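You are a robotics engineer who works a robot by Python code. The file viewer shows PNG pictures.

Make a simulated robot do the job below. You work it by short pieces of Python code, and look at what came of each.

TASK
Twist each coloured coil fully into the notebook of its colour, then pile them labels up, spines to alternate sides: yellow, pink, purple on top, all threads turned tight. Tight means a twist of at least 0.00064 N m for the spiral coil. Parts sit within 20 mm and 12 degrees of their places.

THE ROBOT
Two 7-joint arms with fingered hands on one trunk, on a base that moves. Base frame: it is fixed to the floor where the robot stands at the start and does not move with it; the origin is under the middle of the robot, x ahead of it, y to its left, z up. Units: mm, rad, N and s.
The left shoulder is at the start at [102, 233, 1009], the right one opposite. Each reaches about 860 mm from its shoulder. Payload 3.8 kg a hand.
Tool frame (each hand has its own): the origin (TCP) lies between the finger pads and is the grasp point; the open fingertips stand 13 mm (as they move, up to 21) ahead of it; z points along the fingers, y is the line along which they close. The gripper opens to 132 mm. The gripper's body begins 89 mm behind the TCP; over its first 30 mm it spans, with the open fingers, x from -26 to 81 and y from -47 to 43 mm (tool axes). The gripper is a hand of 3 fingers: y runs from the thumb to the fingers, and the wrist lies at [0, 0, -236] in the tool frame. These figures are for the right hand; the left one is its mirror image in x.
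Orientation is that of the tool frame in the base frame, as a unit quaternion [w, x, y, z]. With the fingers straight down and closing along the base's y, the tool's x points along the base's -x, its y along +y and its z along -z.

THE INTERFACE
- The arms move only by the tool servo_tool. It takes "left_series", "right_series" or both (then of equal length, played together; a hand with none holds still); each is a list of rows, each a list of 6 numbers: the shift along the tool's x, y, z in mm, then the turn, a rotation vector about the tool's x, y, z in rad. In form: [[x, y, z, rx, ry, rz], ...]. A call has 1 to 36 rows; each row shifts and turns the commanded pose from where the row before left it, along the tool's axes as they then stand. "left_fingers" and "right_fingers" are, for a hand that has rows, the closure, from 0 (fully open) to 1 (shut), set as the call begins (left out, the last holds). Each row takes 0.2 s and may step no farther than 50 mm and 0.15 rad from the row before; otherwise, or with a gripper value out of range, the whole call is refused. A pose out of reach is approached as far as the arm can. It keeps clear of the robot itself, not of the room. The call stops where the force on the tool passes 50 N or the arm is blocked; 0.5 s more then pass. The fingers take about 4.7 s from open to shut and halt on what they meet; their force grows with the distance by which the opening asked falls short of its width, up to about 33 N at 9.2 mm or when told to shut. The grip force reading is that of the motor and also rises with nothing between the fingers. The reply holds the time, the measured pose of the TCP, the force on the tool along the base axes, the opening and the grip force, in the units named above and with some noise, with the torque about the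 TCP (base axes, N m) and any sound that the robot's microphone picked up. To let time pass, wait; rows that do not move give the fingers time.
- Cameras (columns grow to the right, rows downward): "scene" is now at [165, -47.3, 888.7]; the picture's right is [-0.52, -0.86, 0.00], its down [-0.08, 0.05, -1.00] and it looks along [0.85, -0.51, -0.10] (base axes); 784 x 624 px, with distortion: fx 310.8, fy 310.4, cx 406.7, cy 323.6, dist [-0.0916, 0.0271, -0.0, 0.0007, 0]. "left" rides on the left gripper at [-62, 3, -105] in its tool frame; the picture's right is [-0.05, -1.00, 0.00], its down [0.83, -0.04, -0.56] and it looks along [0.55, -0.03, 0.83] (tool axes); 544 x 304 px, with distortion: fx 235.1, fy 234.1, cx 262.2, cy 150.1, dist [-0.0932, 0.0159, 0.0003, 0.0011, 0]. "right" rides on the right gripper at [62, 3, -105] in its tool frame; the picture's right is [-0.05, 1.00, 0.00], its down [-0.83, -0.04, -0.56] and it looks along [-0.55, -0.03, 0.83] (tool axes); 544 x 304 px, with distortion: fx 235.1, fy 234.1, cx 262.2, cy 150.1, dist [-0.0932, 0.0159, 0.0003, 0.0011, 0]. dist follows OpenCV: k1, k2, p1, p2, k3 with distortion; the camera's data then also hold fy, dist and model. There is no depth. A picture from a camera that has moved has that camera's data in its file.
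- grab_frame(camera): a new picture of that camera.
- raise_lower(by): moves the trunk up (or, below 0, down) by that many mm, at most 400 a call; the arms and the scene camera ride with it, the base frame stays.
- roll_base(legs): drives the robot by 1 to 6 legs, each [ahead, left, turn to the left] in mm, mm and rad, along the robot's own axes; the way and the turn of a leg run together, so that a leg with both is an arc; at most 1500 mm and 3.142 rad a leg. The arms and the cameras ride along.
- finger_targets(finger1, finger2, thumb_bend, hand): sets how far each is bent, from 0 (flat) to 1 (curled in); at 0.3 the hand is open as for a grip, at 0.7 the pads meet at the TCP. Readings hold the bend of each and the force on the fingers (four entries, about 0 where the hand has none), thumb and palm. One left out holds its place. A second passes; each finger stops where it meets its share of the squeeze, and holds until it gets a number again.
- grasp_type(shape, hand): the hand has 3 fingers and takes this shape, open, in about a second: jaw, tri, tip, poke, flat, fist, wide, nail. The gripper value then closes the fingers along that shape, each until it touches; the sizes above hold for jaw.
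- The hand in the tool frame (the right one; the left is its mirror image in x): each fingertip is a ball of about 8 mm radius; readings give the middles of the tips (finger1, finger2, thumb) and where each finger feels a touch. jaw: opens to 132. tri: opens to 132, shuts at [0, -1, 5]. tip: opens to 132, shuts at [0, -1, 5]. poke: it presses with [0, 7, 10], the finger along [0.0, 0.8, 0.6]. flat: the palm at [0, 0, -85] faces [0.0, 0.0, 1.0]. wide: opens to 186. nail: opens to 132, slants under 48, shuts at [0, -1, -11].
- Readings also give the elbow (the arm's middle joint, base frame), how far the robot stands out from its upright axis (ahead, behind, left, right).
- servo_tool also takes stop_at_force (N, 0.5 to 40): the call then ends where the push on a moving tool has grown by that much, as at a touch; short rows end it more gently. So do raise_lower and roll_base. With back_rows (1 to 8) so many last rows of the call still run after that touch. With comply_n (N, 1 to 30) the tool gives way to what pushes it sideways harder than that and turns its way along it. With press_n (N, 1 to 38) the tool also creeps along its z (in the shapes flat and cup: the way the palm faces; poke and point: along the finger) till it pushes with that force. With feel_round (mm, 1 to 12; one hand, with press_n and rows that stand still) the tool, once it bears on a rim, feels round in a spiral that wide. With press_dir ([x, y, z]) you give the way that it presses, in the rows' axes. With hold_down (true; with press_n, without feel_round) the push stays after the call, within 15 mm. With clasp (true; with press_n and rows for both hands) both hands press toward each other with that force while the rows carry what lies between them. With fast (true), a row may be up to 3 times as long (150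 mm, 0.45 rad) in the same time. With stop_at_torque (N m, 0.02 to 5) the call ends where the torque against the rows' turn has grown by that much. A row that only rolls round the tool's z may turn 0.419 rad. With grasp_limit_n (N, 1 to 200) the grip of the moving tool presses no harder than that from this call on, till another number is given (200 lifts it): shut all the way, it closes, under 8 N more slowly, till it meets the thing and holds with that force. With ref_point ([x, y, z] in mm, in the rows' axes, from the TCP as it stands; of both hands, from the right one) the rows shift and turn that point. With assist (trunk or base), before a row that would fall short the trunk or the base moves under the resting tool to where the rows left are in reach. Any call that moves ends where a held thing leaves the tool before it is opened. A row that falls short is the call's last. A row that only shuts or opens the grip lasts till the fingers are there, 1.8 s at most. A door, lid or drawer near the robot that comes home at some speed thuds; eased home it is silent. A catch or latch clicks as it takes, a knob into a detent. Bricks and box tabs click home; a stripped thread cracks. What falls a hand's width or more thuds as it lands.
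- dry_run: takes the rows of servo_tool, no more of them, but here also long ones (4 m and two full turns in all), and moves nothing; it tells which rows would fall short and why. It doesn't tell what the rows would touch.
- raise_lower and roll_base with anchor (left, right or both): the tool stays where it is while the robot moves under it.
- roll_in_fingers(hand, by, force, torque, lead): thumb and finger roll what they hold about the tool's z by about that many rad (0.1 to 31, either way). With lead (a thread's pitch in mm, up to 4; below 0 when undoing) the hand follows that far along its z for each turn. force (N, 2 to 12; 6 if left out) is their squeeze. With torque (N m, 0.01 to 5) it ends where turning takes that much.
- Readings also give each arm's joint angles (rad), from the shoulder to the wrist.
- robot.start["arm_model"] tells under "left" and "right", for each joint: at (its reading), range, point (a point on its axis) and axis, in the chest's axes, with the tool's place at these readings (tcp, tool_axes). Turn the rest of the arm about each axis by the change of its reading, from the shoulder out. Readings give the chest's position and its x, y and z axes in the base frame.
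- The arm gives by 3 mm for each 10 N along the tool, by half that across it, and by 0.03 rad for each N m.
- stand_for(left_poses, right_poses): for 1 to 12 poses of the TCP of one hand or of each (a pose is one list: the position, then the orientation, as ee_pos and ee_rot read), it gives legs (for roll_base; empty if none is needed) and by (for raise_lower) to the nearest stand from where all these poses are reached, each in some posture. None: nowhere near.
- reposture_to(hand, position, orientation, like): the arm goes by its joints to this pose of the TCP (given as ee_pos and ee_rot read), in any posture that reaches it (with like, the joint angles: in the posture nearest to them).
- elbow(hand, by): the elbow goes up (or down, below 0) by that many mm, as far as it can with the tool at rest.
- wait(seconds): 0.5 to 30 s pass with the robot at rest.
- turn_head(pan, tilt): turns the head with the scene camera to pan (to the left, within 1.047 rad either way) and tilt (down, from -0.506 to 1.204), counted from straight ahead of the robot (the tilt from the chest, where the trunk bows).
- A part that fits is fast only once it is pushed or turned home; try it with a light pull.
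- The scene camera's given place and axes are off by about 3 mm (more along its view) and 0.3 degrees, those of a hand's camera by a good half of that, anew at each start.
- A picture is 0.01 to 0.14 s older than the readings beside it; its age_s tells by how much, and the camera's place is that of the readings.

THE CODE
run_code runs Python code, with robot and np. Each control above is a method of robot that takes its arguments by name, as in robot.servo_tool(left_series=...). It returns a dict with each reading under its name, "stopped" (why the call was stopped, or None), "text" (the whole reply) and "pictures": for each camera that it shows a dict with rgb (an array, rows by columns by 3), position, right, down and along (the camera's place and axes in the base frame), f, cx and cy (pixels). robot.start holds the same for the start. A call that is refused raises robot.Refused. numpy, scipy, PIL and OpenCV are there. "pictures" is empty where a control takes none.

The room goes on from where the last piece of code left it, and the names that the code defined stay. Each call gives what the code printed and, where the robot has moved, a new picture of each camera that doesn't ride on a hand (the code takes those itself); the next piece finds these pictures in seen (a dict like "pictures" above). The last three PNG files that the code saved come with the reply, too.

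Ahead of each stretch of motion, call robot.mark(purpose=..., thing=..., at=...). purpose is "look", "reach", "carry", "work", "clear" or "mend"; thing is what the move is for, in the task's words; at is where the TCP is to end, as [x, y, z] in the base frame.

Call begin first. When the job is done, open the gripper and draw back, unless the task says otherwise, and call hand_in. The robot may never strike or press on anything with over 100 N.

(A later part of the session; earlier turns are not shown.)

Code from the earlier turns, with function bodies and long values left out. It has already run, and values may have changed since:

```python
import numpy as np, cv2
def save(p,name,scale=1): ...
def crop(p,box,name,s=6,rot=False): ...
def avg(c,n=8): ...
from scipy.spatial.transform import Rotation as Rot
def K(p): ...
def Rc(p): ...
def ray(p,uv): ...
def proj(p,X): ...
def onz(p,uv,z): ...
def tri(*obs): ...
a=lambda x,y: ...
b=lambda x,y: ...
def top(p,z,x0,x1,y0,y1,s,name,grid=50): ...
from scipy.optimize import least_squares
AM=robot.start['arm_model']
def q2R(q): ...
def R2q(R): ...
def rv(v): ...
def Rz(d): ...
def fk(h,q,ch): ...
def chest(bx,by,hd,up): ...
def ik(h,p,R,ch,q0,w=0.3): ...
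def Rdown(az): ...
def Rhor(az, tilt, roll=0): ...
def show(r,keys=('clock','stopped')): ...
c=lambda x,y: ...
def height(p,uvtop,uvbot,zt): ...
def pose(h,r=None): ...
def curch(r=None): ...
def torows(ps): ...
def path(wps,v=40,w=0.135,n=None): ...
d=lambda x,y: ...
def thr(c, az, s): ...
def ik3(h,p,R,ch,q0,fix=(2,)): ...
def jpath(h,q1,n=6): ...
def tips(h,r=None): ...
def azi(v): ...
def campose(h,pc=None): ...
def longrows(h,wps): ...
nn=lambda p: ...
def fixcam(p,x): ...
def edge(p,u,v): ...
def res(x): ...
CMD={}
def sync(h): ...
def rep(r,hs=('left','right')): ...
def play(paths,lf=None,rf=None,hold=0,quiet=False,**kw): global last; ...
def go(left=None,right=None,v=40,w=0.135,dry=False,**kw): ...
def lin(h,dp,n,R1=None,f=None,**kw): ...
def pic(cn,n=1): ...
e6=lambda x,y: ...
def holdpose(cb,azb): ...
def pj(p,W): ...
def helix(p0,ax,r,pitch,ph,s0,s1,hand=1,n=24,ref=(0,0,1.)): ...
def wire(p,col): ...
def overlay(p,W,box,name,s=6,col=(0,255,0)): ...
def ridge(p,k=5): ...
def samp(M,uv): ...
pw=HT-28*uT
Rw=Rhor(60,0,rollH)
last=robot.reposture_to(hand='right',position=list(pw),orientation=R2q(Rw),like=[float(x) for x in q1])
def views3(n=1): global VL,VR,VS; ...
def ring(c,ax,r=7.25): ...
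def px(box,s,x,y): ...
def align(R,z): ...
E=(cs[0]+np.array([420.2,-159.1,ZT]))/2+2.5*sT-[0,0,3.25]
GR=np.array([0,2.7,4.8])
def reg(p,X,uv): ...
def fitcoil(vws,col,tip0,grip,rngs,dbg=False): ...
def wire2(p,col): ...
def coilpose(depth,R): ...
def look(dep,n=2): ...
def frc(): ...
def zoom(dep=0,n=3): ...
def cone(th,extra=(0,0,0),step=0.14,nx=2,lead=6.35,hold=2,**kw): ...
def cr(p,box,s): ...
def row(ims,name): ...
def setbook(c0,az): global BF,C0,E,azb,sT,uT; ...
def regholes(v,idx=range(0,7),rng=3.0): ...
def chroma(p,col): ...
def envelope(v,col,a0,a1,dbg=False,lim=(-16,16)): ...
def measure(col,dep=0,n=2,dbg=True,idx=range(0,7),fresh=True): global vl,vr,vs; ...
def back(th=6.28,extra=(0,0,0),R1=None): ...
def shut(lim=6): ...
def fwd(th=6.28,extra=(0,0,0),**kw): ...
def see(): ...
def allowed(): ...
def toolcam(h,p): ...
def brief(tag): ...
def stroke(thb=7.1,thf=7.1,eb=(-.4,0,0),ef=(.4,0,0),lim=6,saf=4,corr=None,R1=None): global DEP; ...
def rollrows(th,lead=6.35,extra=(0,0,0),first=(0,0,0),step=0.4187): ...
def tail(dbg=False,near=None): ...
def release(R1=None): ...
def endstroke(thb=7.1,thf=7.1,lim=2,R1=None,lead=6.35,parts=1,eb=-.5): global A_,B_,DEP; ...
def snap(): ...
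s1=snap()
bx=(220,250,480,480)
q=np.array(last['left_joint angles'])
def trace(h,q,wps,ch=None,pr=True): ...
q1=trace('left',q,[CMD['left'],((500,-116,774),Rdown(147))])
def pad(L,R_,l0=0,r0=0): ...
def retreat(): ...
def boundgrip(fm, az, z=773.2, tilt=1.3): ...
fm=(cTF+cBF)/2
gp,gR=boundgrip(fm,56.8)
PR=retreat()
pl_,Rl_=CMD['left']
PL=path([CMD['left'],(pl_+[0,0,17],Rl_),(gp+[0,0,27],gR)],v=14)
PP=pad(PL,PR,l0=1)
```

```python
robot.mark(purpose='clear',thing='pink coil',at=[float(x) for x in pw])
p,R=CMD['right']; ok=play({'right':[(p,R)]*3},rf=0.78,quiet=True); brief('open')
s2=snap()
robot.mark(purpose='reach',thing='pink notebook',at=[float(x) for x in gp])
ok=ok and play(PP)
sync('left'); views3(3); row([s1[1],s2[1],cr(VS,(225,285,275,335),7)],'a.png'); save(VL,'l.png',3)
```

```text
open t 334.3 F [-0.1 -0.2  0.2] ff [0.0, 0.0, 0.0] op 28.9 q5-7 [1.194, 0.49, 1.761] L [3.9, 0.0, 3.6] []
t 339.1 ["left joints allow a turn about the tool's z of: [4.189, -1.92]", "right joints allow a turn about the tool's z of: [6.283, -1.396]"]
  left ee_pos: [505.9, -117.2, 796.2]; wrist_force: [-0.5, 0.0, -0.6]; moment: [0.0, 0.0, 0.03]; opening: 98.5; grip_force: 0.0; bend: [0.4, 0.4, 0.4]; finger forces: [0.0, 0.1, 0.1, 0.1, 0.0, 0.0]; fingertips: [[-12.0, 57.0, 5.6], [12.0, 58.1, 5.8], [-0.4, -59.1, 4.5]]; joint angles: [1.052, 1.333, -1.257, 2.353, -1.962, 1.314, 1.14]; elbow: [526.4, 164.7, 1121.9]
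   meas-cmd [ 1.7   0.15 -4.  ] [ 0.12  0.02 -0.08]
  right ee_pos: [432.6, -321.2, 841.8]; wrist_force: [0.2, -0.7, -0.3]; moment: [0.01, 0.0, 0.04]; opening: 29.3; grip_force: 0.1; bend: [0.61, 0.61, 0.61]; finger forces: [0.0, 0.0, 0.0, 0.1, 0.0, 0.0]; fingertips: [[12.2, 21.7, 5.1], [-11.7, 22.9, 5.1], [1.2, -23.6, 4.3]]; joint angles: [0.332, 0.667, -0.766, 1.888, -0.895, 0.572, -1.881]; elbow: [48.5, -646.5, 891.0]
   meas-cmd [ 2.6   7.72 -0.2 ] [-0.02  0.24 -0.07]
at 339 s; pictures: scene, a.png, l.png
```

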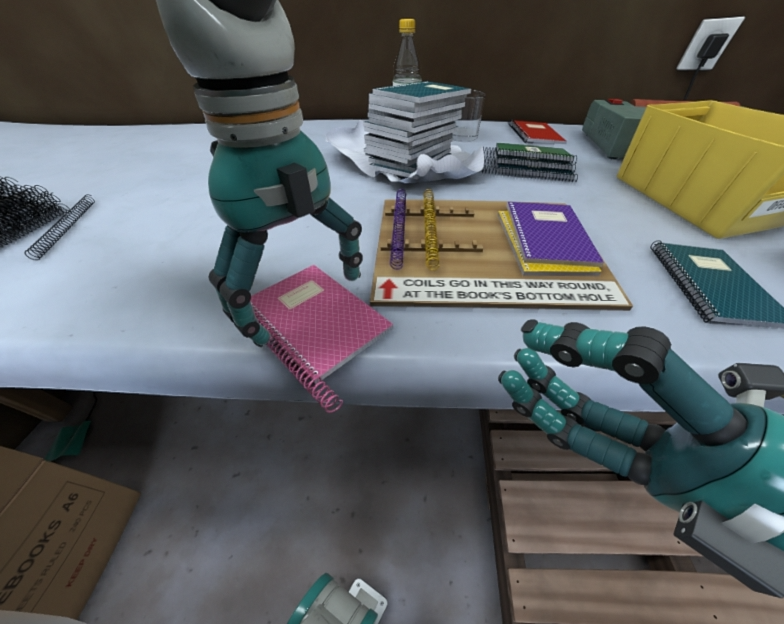

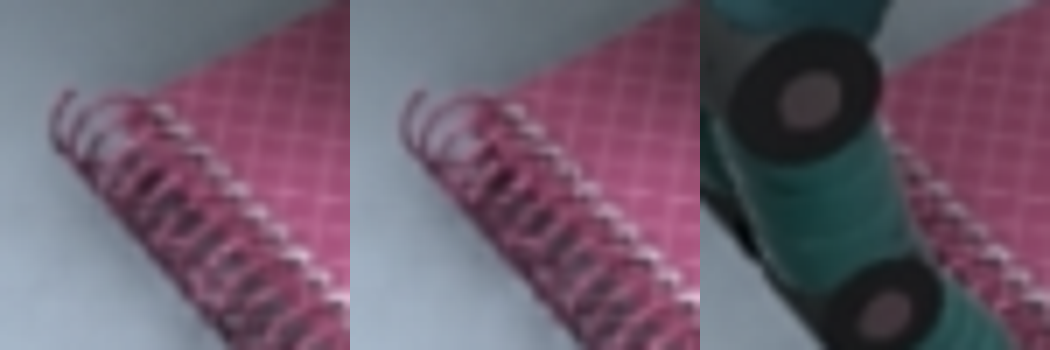

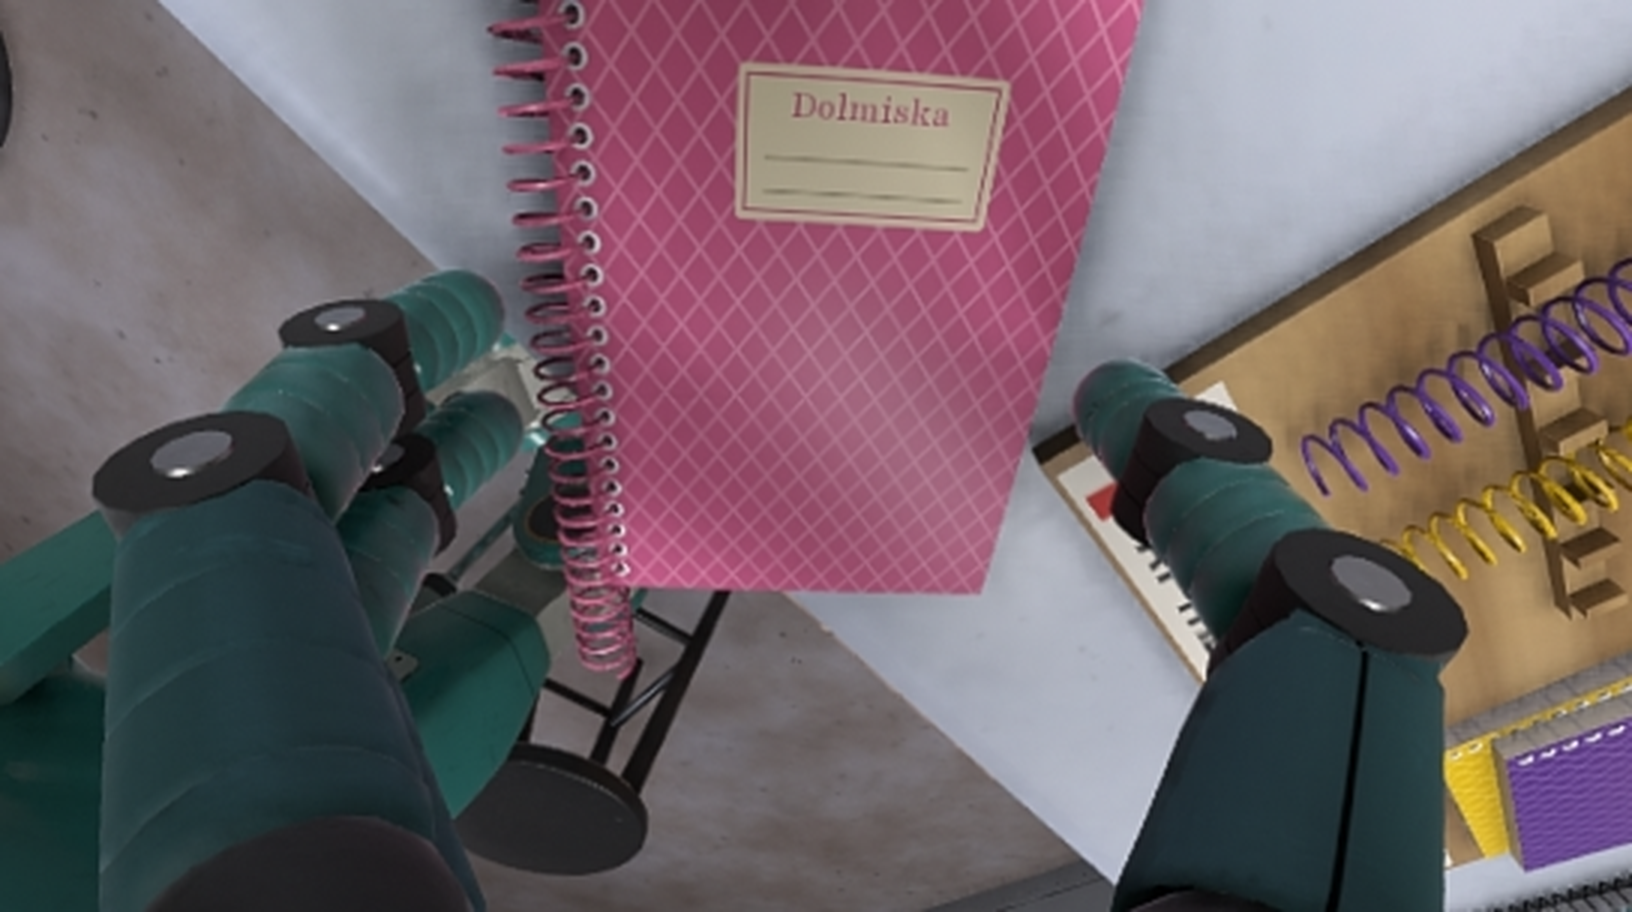

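```python
print(PR[0][0],E); sync('right')
def bookW(fm,az,zf=767.2,rise=4.75,tail_=True):
    u=Rz(az)@[1,0,0]; s=Rz(az)@[0,1,0]+np.array([0,0,rise/100.5]); s/=np.linalg.norm(s); n=np.cross(u,s); f=np.array([fm[0],fm[1],zf])
    W=[np.array([f+a*u+b*s for a,b in [(-73,0),(-36,0),(0,0),(36,0),(73,0),(73,49),(73,98),(36,98),(0,98),(-36,98),(-73,98),(-73,49),(-73,0)]])]
    e=f-73*u+100.5*s-3.25*n
    if tail_: W+=[ring(e-32*u,u),ring(e+152*u,u),ring(e+73*u,u)]
    return W
overlay(VL,bookW(fm,56.8),(130,0,420,250),'l.png',4)
overlay(VS,bookW(fm,56.8),(220,250,420,430),'c.png',5)
row([cr(VL,(180,185,225,235),10),cr(VS,(305,375,350,425),10)],'a.png'); PINK_REF=(VL,VS)
```

```text
[ 407.59 -178.71  769.46] [ 419.74 -157.18  763.95]
at 339 s; pictures: l.png, c.png, a.png
```

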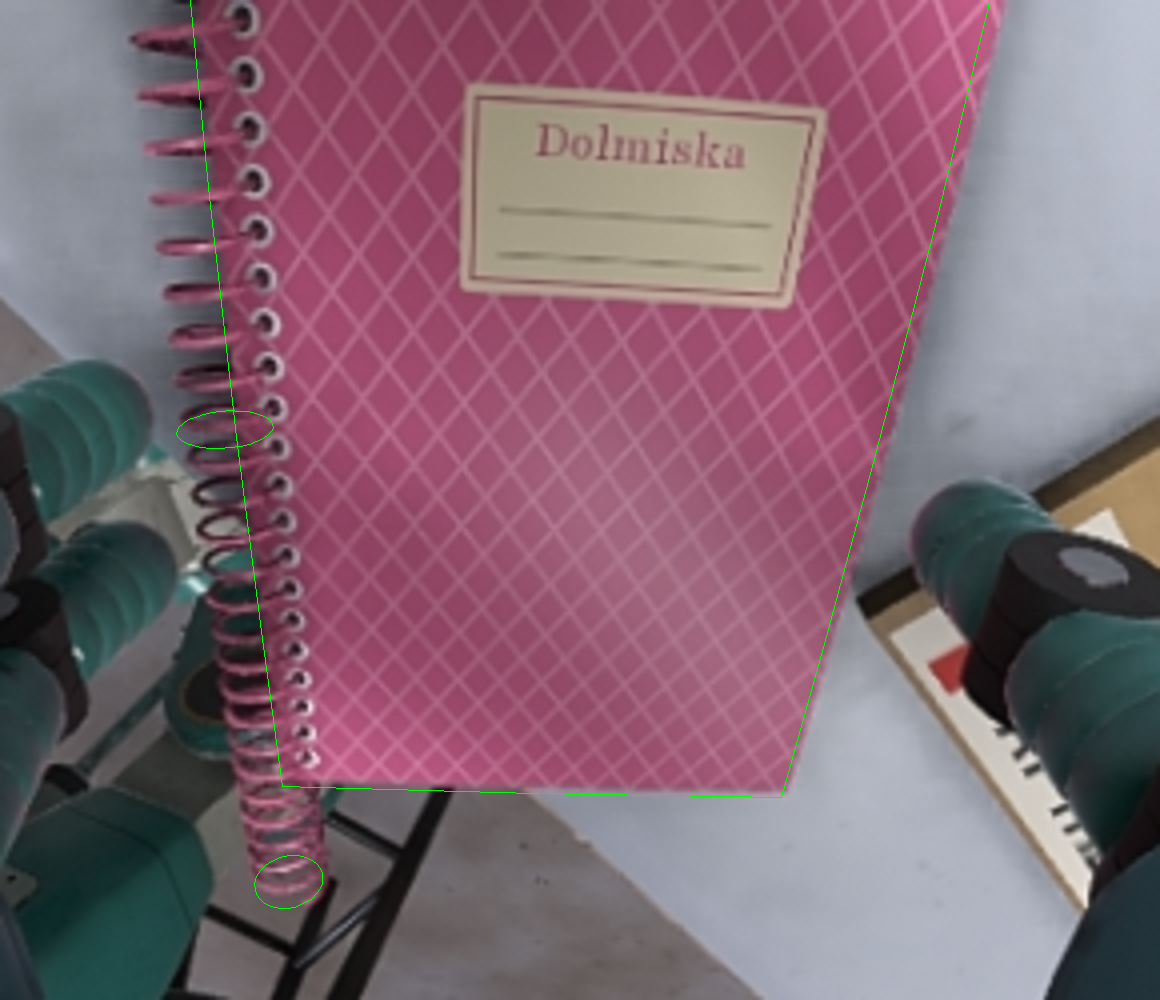

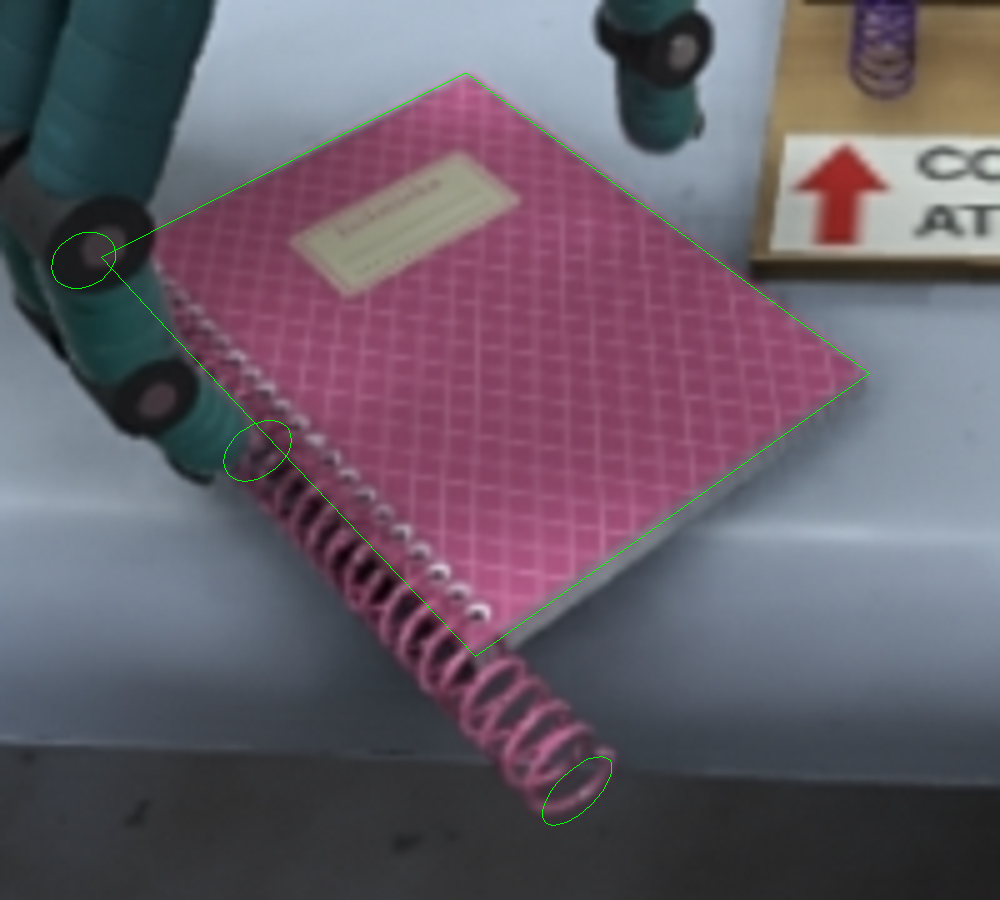

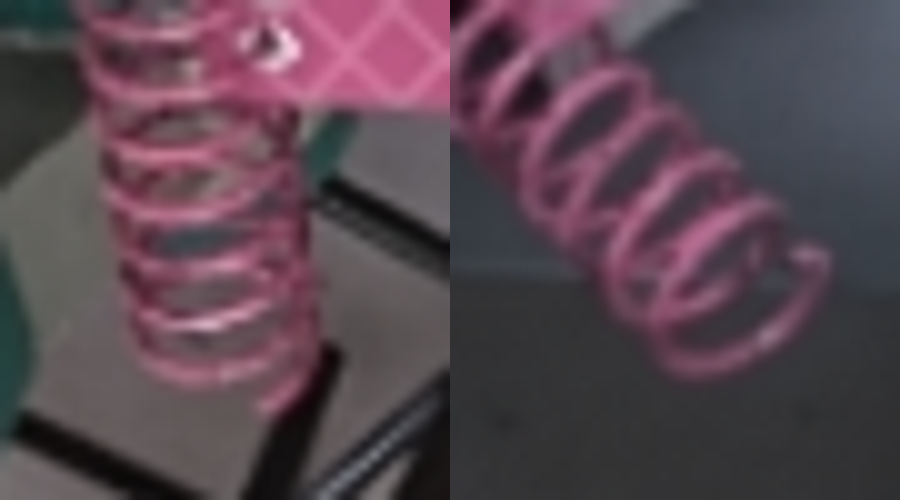

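```python
gp,gR=boundgrip(fm+[0.5,-0.3,0],56.6,z=773.4)
p,R=CMD['left']
ok=play({'left':[(p,R)]+[(gp+[0,0,dz],gR) for dz in (21,17,12,7,3,1,0)]},lf=0.36,hold=2,stop_at_force=3)
print(tips('left'))
views3(2); save(VL,'l.png',2); crop(VS,(200,230,420,430),'c.png',4)
```

```text
t 341.1 ["left joints allow a turn about the tool's z of: [4.538, -1.92]"]
  left ee_pos: [504.1, -117.6, 774.1]; wrist_force: [0.5, 0.5, 1.5]; mean force: [0.0, 0.43, 1.32]; moment: [-0.04, -0.07, 0.01]; opening: 118.0; grip_force: 0.0; bend: [0.34, 0.34, 0.34]; finger forces: [0.0, 0.1, 0.0, 0.0, 1.2, 0.1]; fingertips: [[-12.2, 67.5, 5.0], [12.2, 66.8, 5.7], [0.0, -68.4, 5.0]]; touch: [-, -, [0.8, -72.7, 11.6]]; joint angles: [1.011, 1.299, -1.279, 2.316, -2.028, 1.292, 1.14]; elbow: [523.9, 161.2, 1109.2]
   meas-cmd [-0.69 -0.1   0.7 ] [ 0.08 -0.14  0.22]
[[ 454.21  -70.39  770.57]
 [ 441.43  -91.18  769.8 ]
 [ 561.25 -154.96  767.64]]
at 341 s; pictures: scene, l.png, c.png
```

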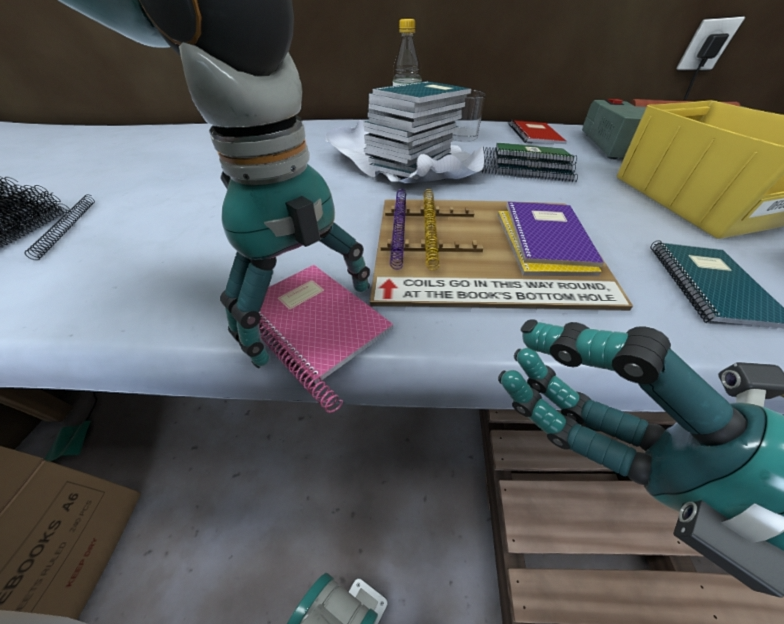

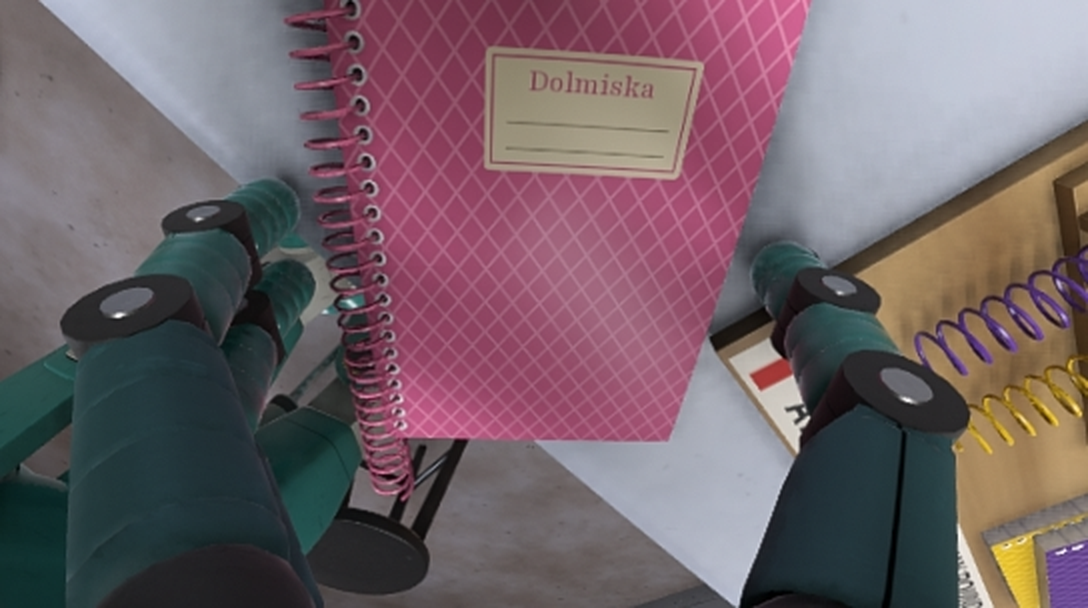

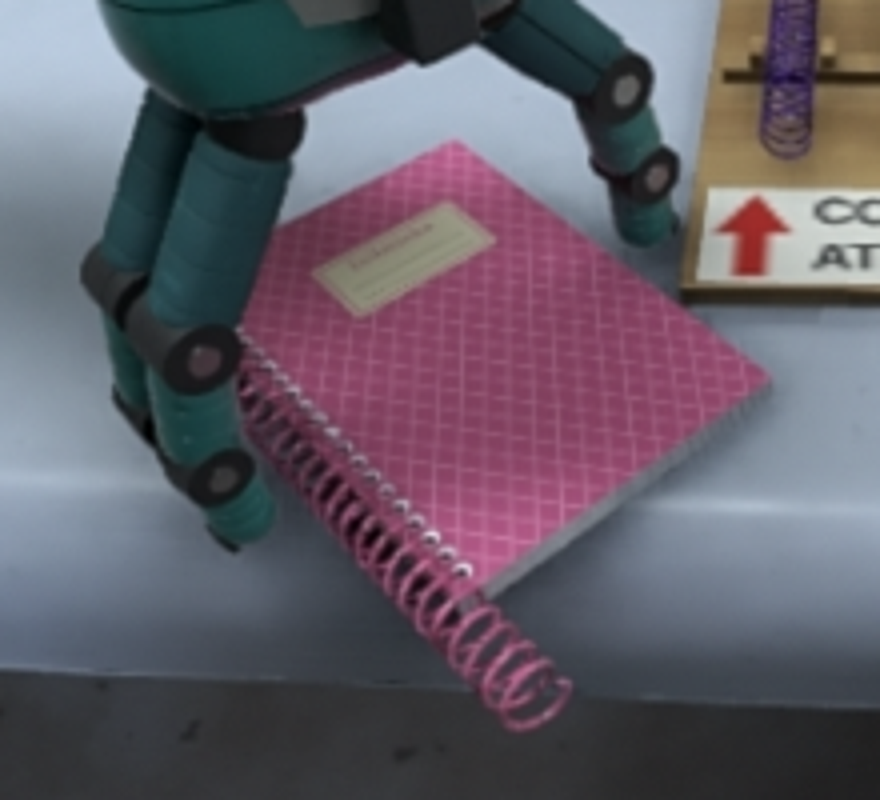

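```python
ok=lin('left',[0,0,0],2,f=1.0,grasp_limit_n=5)
if last['left_finger forces'][4]<3: ok=lin('left',[0,0,0],3)
v0=pic('left',2); w0=pic('scene',2)
if ok and last['left_finger forces'][4]>3:
    robot.mark(purpose='carry',thing='pink notebook',at=[700,60,774])
    ok=lin('left',[0,0,9],3,hold=2)
views3(2); save(VL,'l.png',2); crop(VS,(200,230,420,430),'c.png',4)
row([cr(v0,(170,205,220,260),7),cr(VL,(170,205,220,260),7),cr(w0,(305,370,350,425),7),cr(VS,(300,360,345,415),7)],'a.png')
```

```text
t 346.5 ["left joints allow a turn about the tool's z of: [4.538, -1.92]"]
  left ee_pos: [504.2, -117.6, 774.1]; wrist_force: [0.0, -0.1, 1.2]; mean force: [0.53, -0.33, 1.31]; moment: [-0.09, -0.08, 0.01]; opening: 101.6; grip_force: 5.2; bend: [0.4, 0.4, 0.39]; finger forces: [2.4, 2.2, 0.0, 0.0, 5.4, 0.0]; fingertips: [[-11.5, 57.8, 5.5], [11.7, 58.1, 4.8], [0.2, -62.9, 3.6]]; touch: [[-11.9, 51.5, 3.8], [11.7, 51.0, 4.4], [0.8, -56.8, 6.0]]; joint angles: [1.011, 1.299, -1.279, 2.316, -2.028, 1.292, 1.14]; elbow: [523.9, 161.2, 1109.2]
   meas-cmd [-0.59 -0.1   0.7 ] [ 0.08 -0.14  0.22]
t 348.4 ["left joints allow a turn about the tool's z of: [4.538, -1.92]"]
  left ee_pos: [503.3, -116.7, 783.4]; wrist_force: [-1.2, 1.6, 2.9]; mean force: [-1.45, 1.75, 0.8]; moment: [-0.06, -0.09, -0.03]; opening: 85.8; grip_force: 4.9; bend: [0.45, 0.44, 0.43]; finger forces: [1.4, 1.3, 0.1, 0.0, 1.9, 0.0]; fingertips: [[-11.7, 50.0, 5.6], [12.3, 49.6, 4.9], [0.7, -51.8, 6.0]]; touch: [[-11.5, 42.5, 5.1], [11.7, 42.7, 4.6], [0.0, -55.6, 13.9]]; joint angles: [1.023, 1.312, -1.267, 2.334, -2.005, 1.304, 1.141]; elbow: [524.5, 160.7, 1112.6]
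   meas-cmd [-1.49  0.8   1.  ] [ 0.08 -0.14  0.22]
at 349 s; pictures: scene, l.png, c.png, a.png
```

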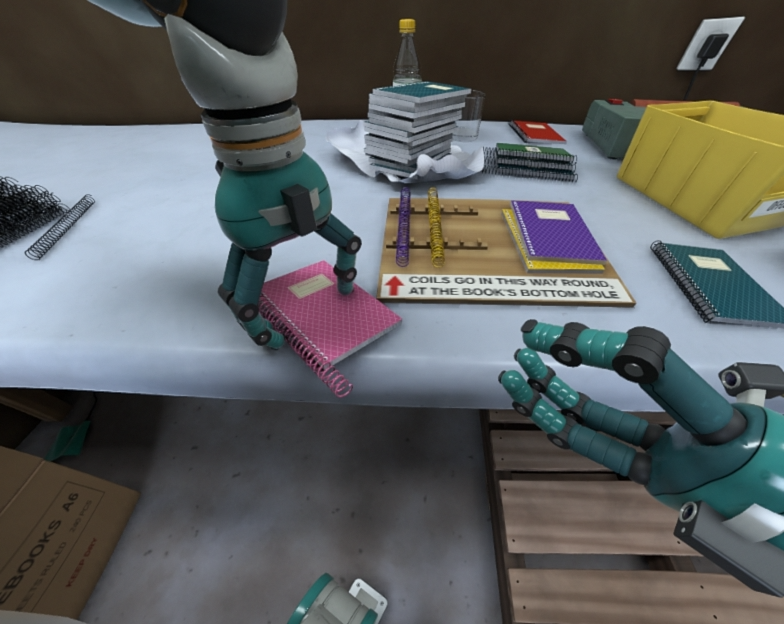

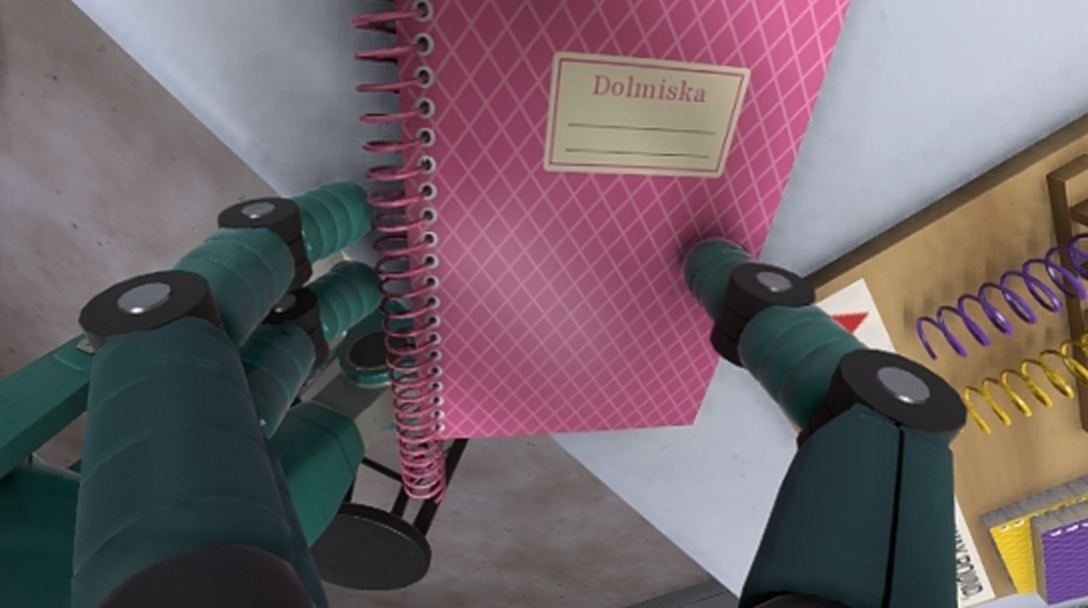

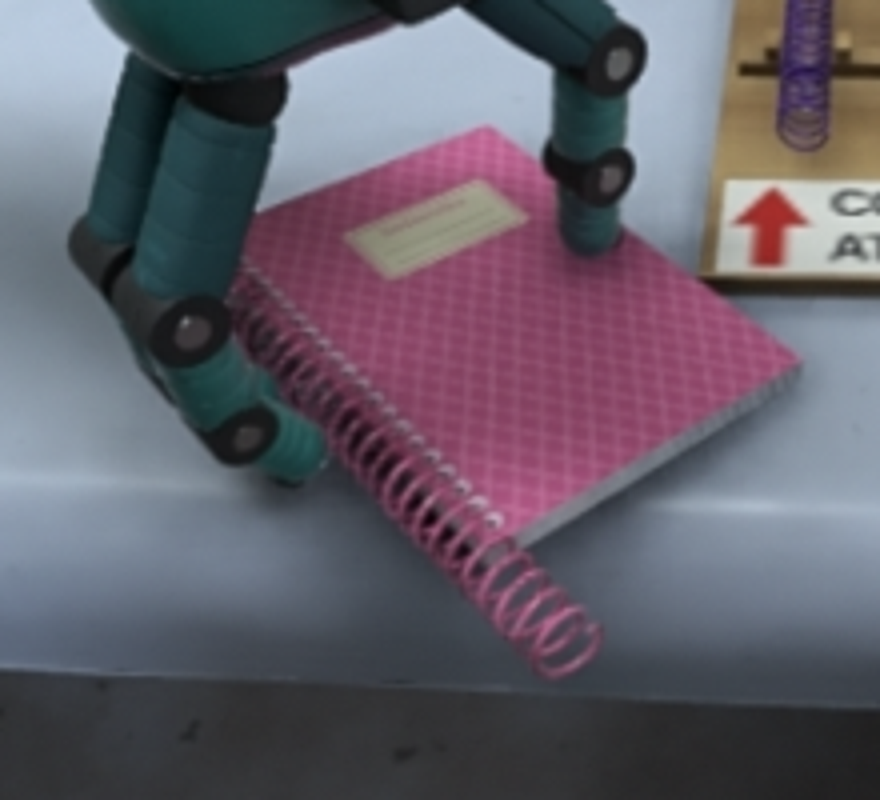

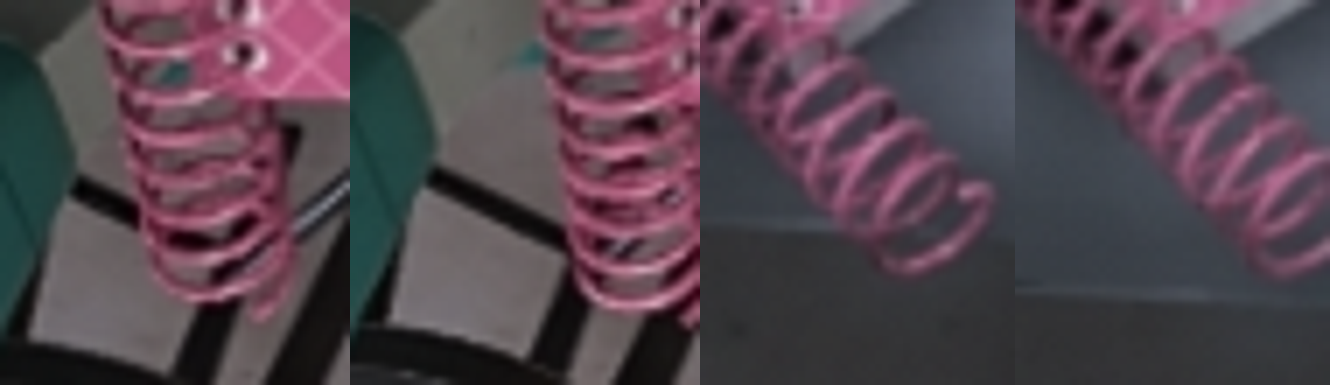

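```python
robot.mark(purpose='mend',thing='pink notebook',at=[513,-123,790])
p,R=CMD['left']; piv=p+R@np.array([0,-55,13.5]); u=Rz(56.6)@[1,0,0]
def about(P,piv,rvec):
    Q=rv(np.array(rvec,float)); return piv+Q@(P[0]-piv),Q@P[1]
ps=[about((p,R),piv,-u*a) for a in (0,0.04,0.075)]
assert (ps[-1][0]+ps[-1][1]@[0,50,5])[2]<(p+R@[0,50,5])[2]-5
ok=play({'left':ps},grasp_limit_n=3)
p,R=CMD['left']
ok=play({'left':[(p,R),(p+[0,0,1],R),(p+[0,0,3],R),(p+[2,-1.3,6],rv(u*.03)@R),(p+[6,-4,9],rv(u*.05)@R),(p+[8,-5,10],rv(u*.055)@R)]},lf=0.36)
views3(2); save(VL,'l.png',3); crop(VS,(220,250,420,430),'c.png',5)
```

```text
t 350.0 ["left joints allow a turn about the tool's z of: [4.712, -1.92]"]
  left ee_pos: [501.3, -116.1, 778.7]; wrist_force: [-2.0, 1.0, 1.1]; moment: [-0.06, -0.11, -0.01]; opening: 71.1; grip_force: 3.4; bend: [0.49, 0.49, 0.47]; finger forces: [1.3, 1.3, 0.0, 0.1, 1.9, 0.0]; fingertips: [[-12.1, 43.0, 5.0], [12.0, 43.2, 5.1], [0.2, -44.6, 3.8]]; touch: [[-10.9, 35.9, 5.0], [11.6, 35.5, 4.6], [1.0, -49.0, 13.0]]; joint angles: [0.981, 1.33, -1.271, 2.384, -2.126, 1.269, 1.192]; elbow: [517.8, 170.9, 1112.4]
   meas-cmd [-2.7   0.87  0.44] [ 0.09 -0.16  0.02]
t 351.5 ["left joints allow a turn about the tool's z of: [4.538, -1.92]"]
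  left ee_pos: [510.8, -121.4, 787.1]; wrist_force: [0.5, 0.1, -0.2]; moment: [0.0, -0.05, 0.01]; opening: 117.5; grip_force: 0.1; bend: [0.34, 0.34, 0.35]; finger forces: [0.0, 0.0, 0.0, 0.0, 0.0, 0.0]; fingertips: [[-12.0, 66.9, 5.1], [12.5, 67.7, 4.4], [-0.4, -69.0, 4.4]]; joint angles: [1.028, 1.312, -1.253, 2.335, -2.011, 1.306, 1.143]; elbow: [525.8, 161.6, 1113.6]
   meas-cmd [-1.2   0.57 -1.16] [-0.03 -0.23  0.22]
at 351 s; pictures: scene, l.png, c.png
```

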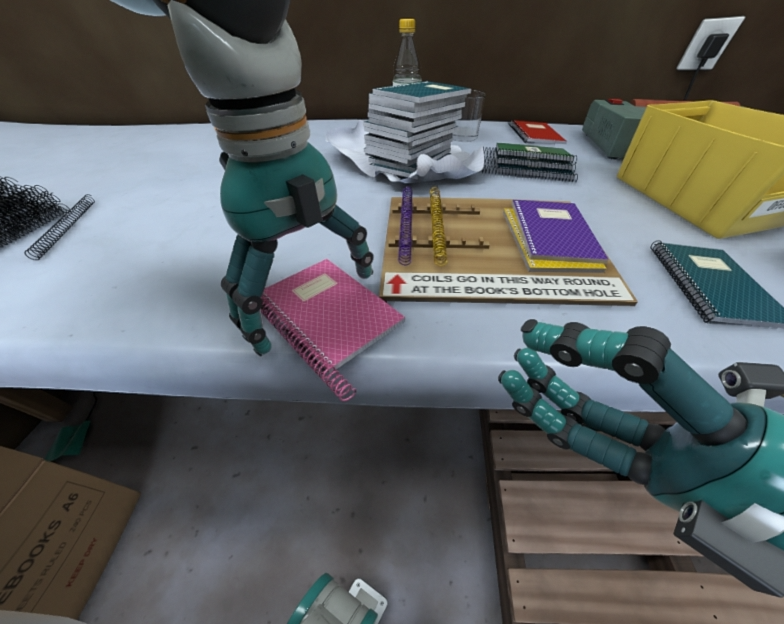

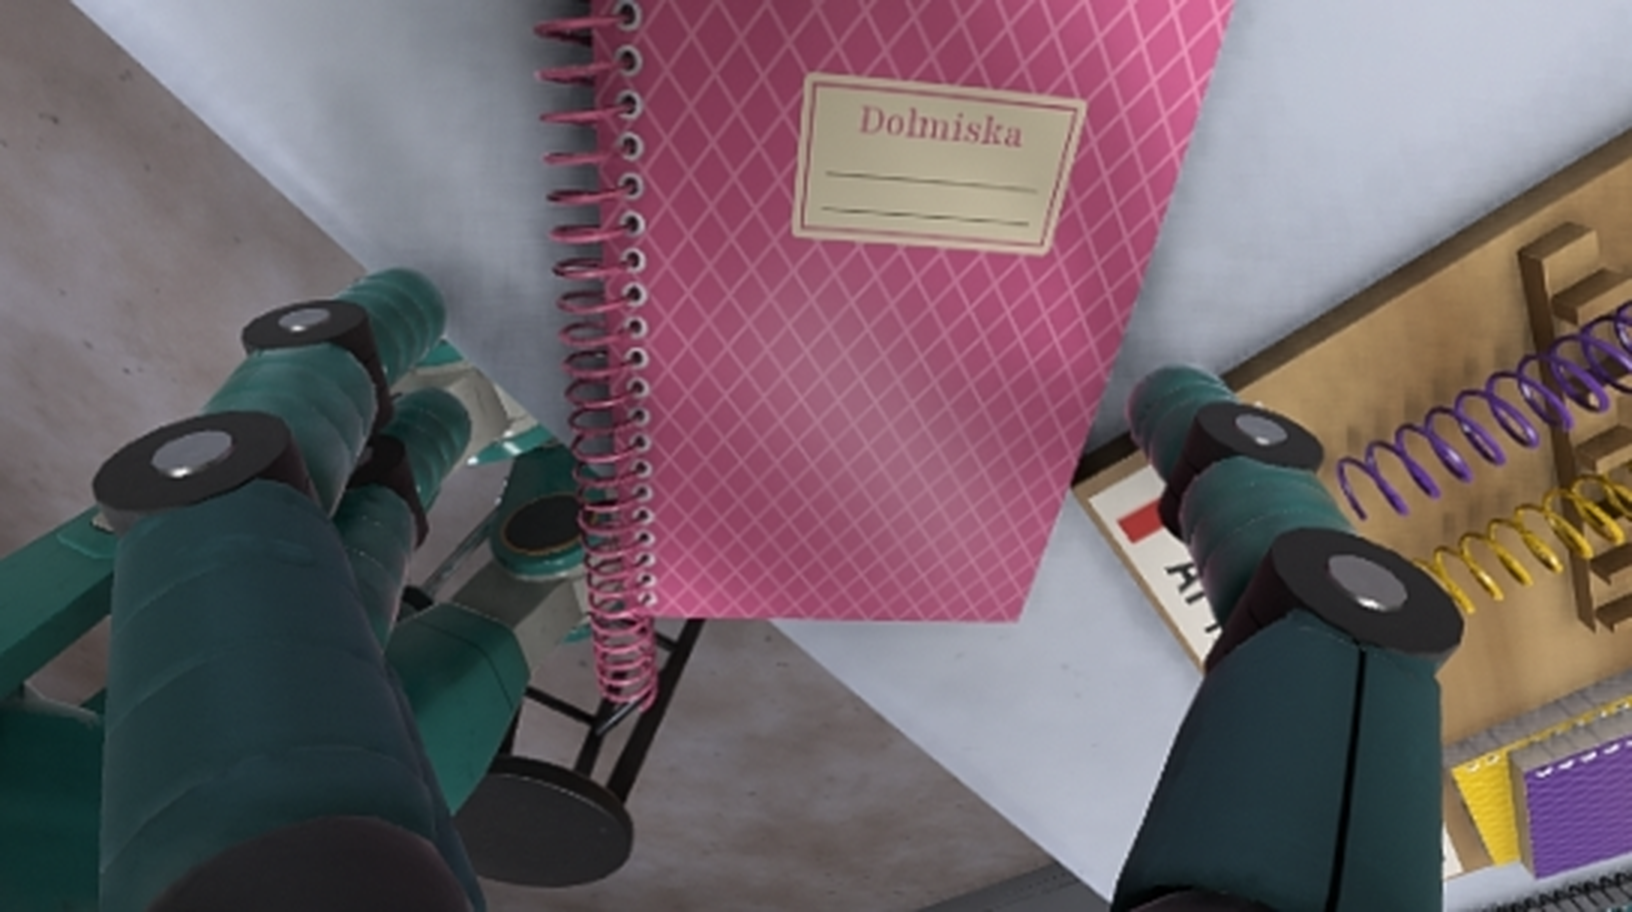

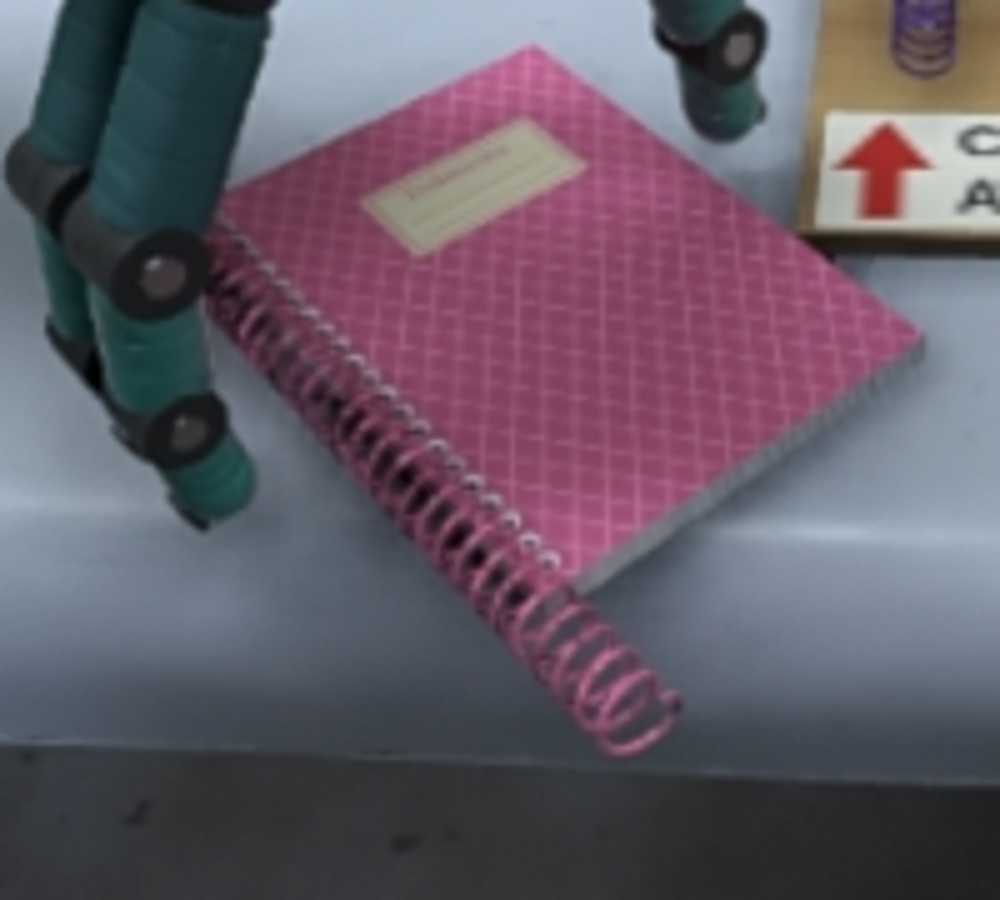

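```python
sync('left'); bx=(220,250,420,430)
for nm,a_,b_ in [('BF',(1020,623),(926,336)),('H1',(650,600),(551,560)),('BRD',(1073,487),(799,232))]:
    X,e=tri((VL,d(*a_)),(VS,px(bx,5,*b_))); print(nm,X,e,nn(X)); globals()['c'+nm]=X
cTF=onz(VS,px(bx,5,533,42),766.8); print(cTF,azi(cTF-cBF),np.linalg.norm(cTF-cBF))
print(onz(VL,d(1233,2),767.2),onz(VL,d(1020,623),767.2),azi(onz(VL,d(1233,2),767.2)-onz(VL,d(1020,623),767.2)))
print('board NR',onz(VS,(636,302),768),'FL',onz(VS,(390,196),768))
fm=(cTF+cBF)/2; azp=azi(cTF-cBF)
overlay(VL,bookW(fm,azp),(130,0,420,250),'l.png',4)
overlay(VS,bookW(fm,azp),(220,250,420,430),'c.png',5)
top(VS,761,380,960,-520,420,1.3,'t.png');
```

```text
BF [ 522.35 -216.08  766.7 ] [0.4, 0.4] 73.51087868140968
H1 [ 449.55 -158.68  771.06] [0.3, 0.3] 9.30681934996909
BRD [ 548.04 -181.49  766.35] [0.2, 0.2] 103.71531885856416
[604.54 -96.51 766.8 ] 55.49631515168841 145.0844602720384
[ 600.79 -102.79  767.2 ] [ 522.69 -215.98  767.2 ] 55.394502209355956
board NR [ 592.83 -473.84  768.  ] FL [ 783.03 -140.81  768.  ]
at 351 s; pictures: l.png, c.png, t.png
```

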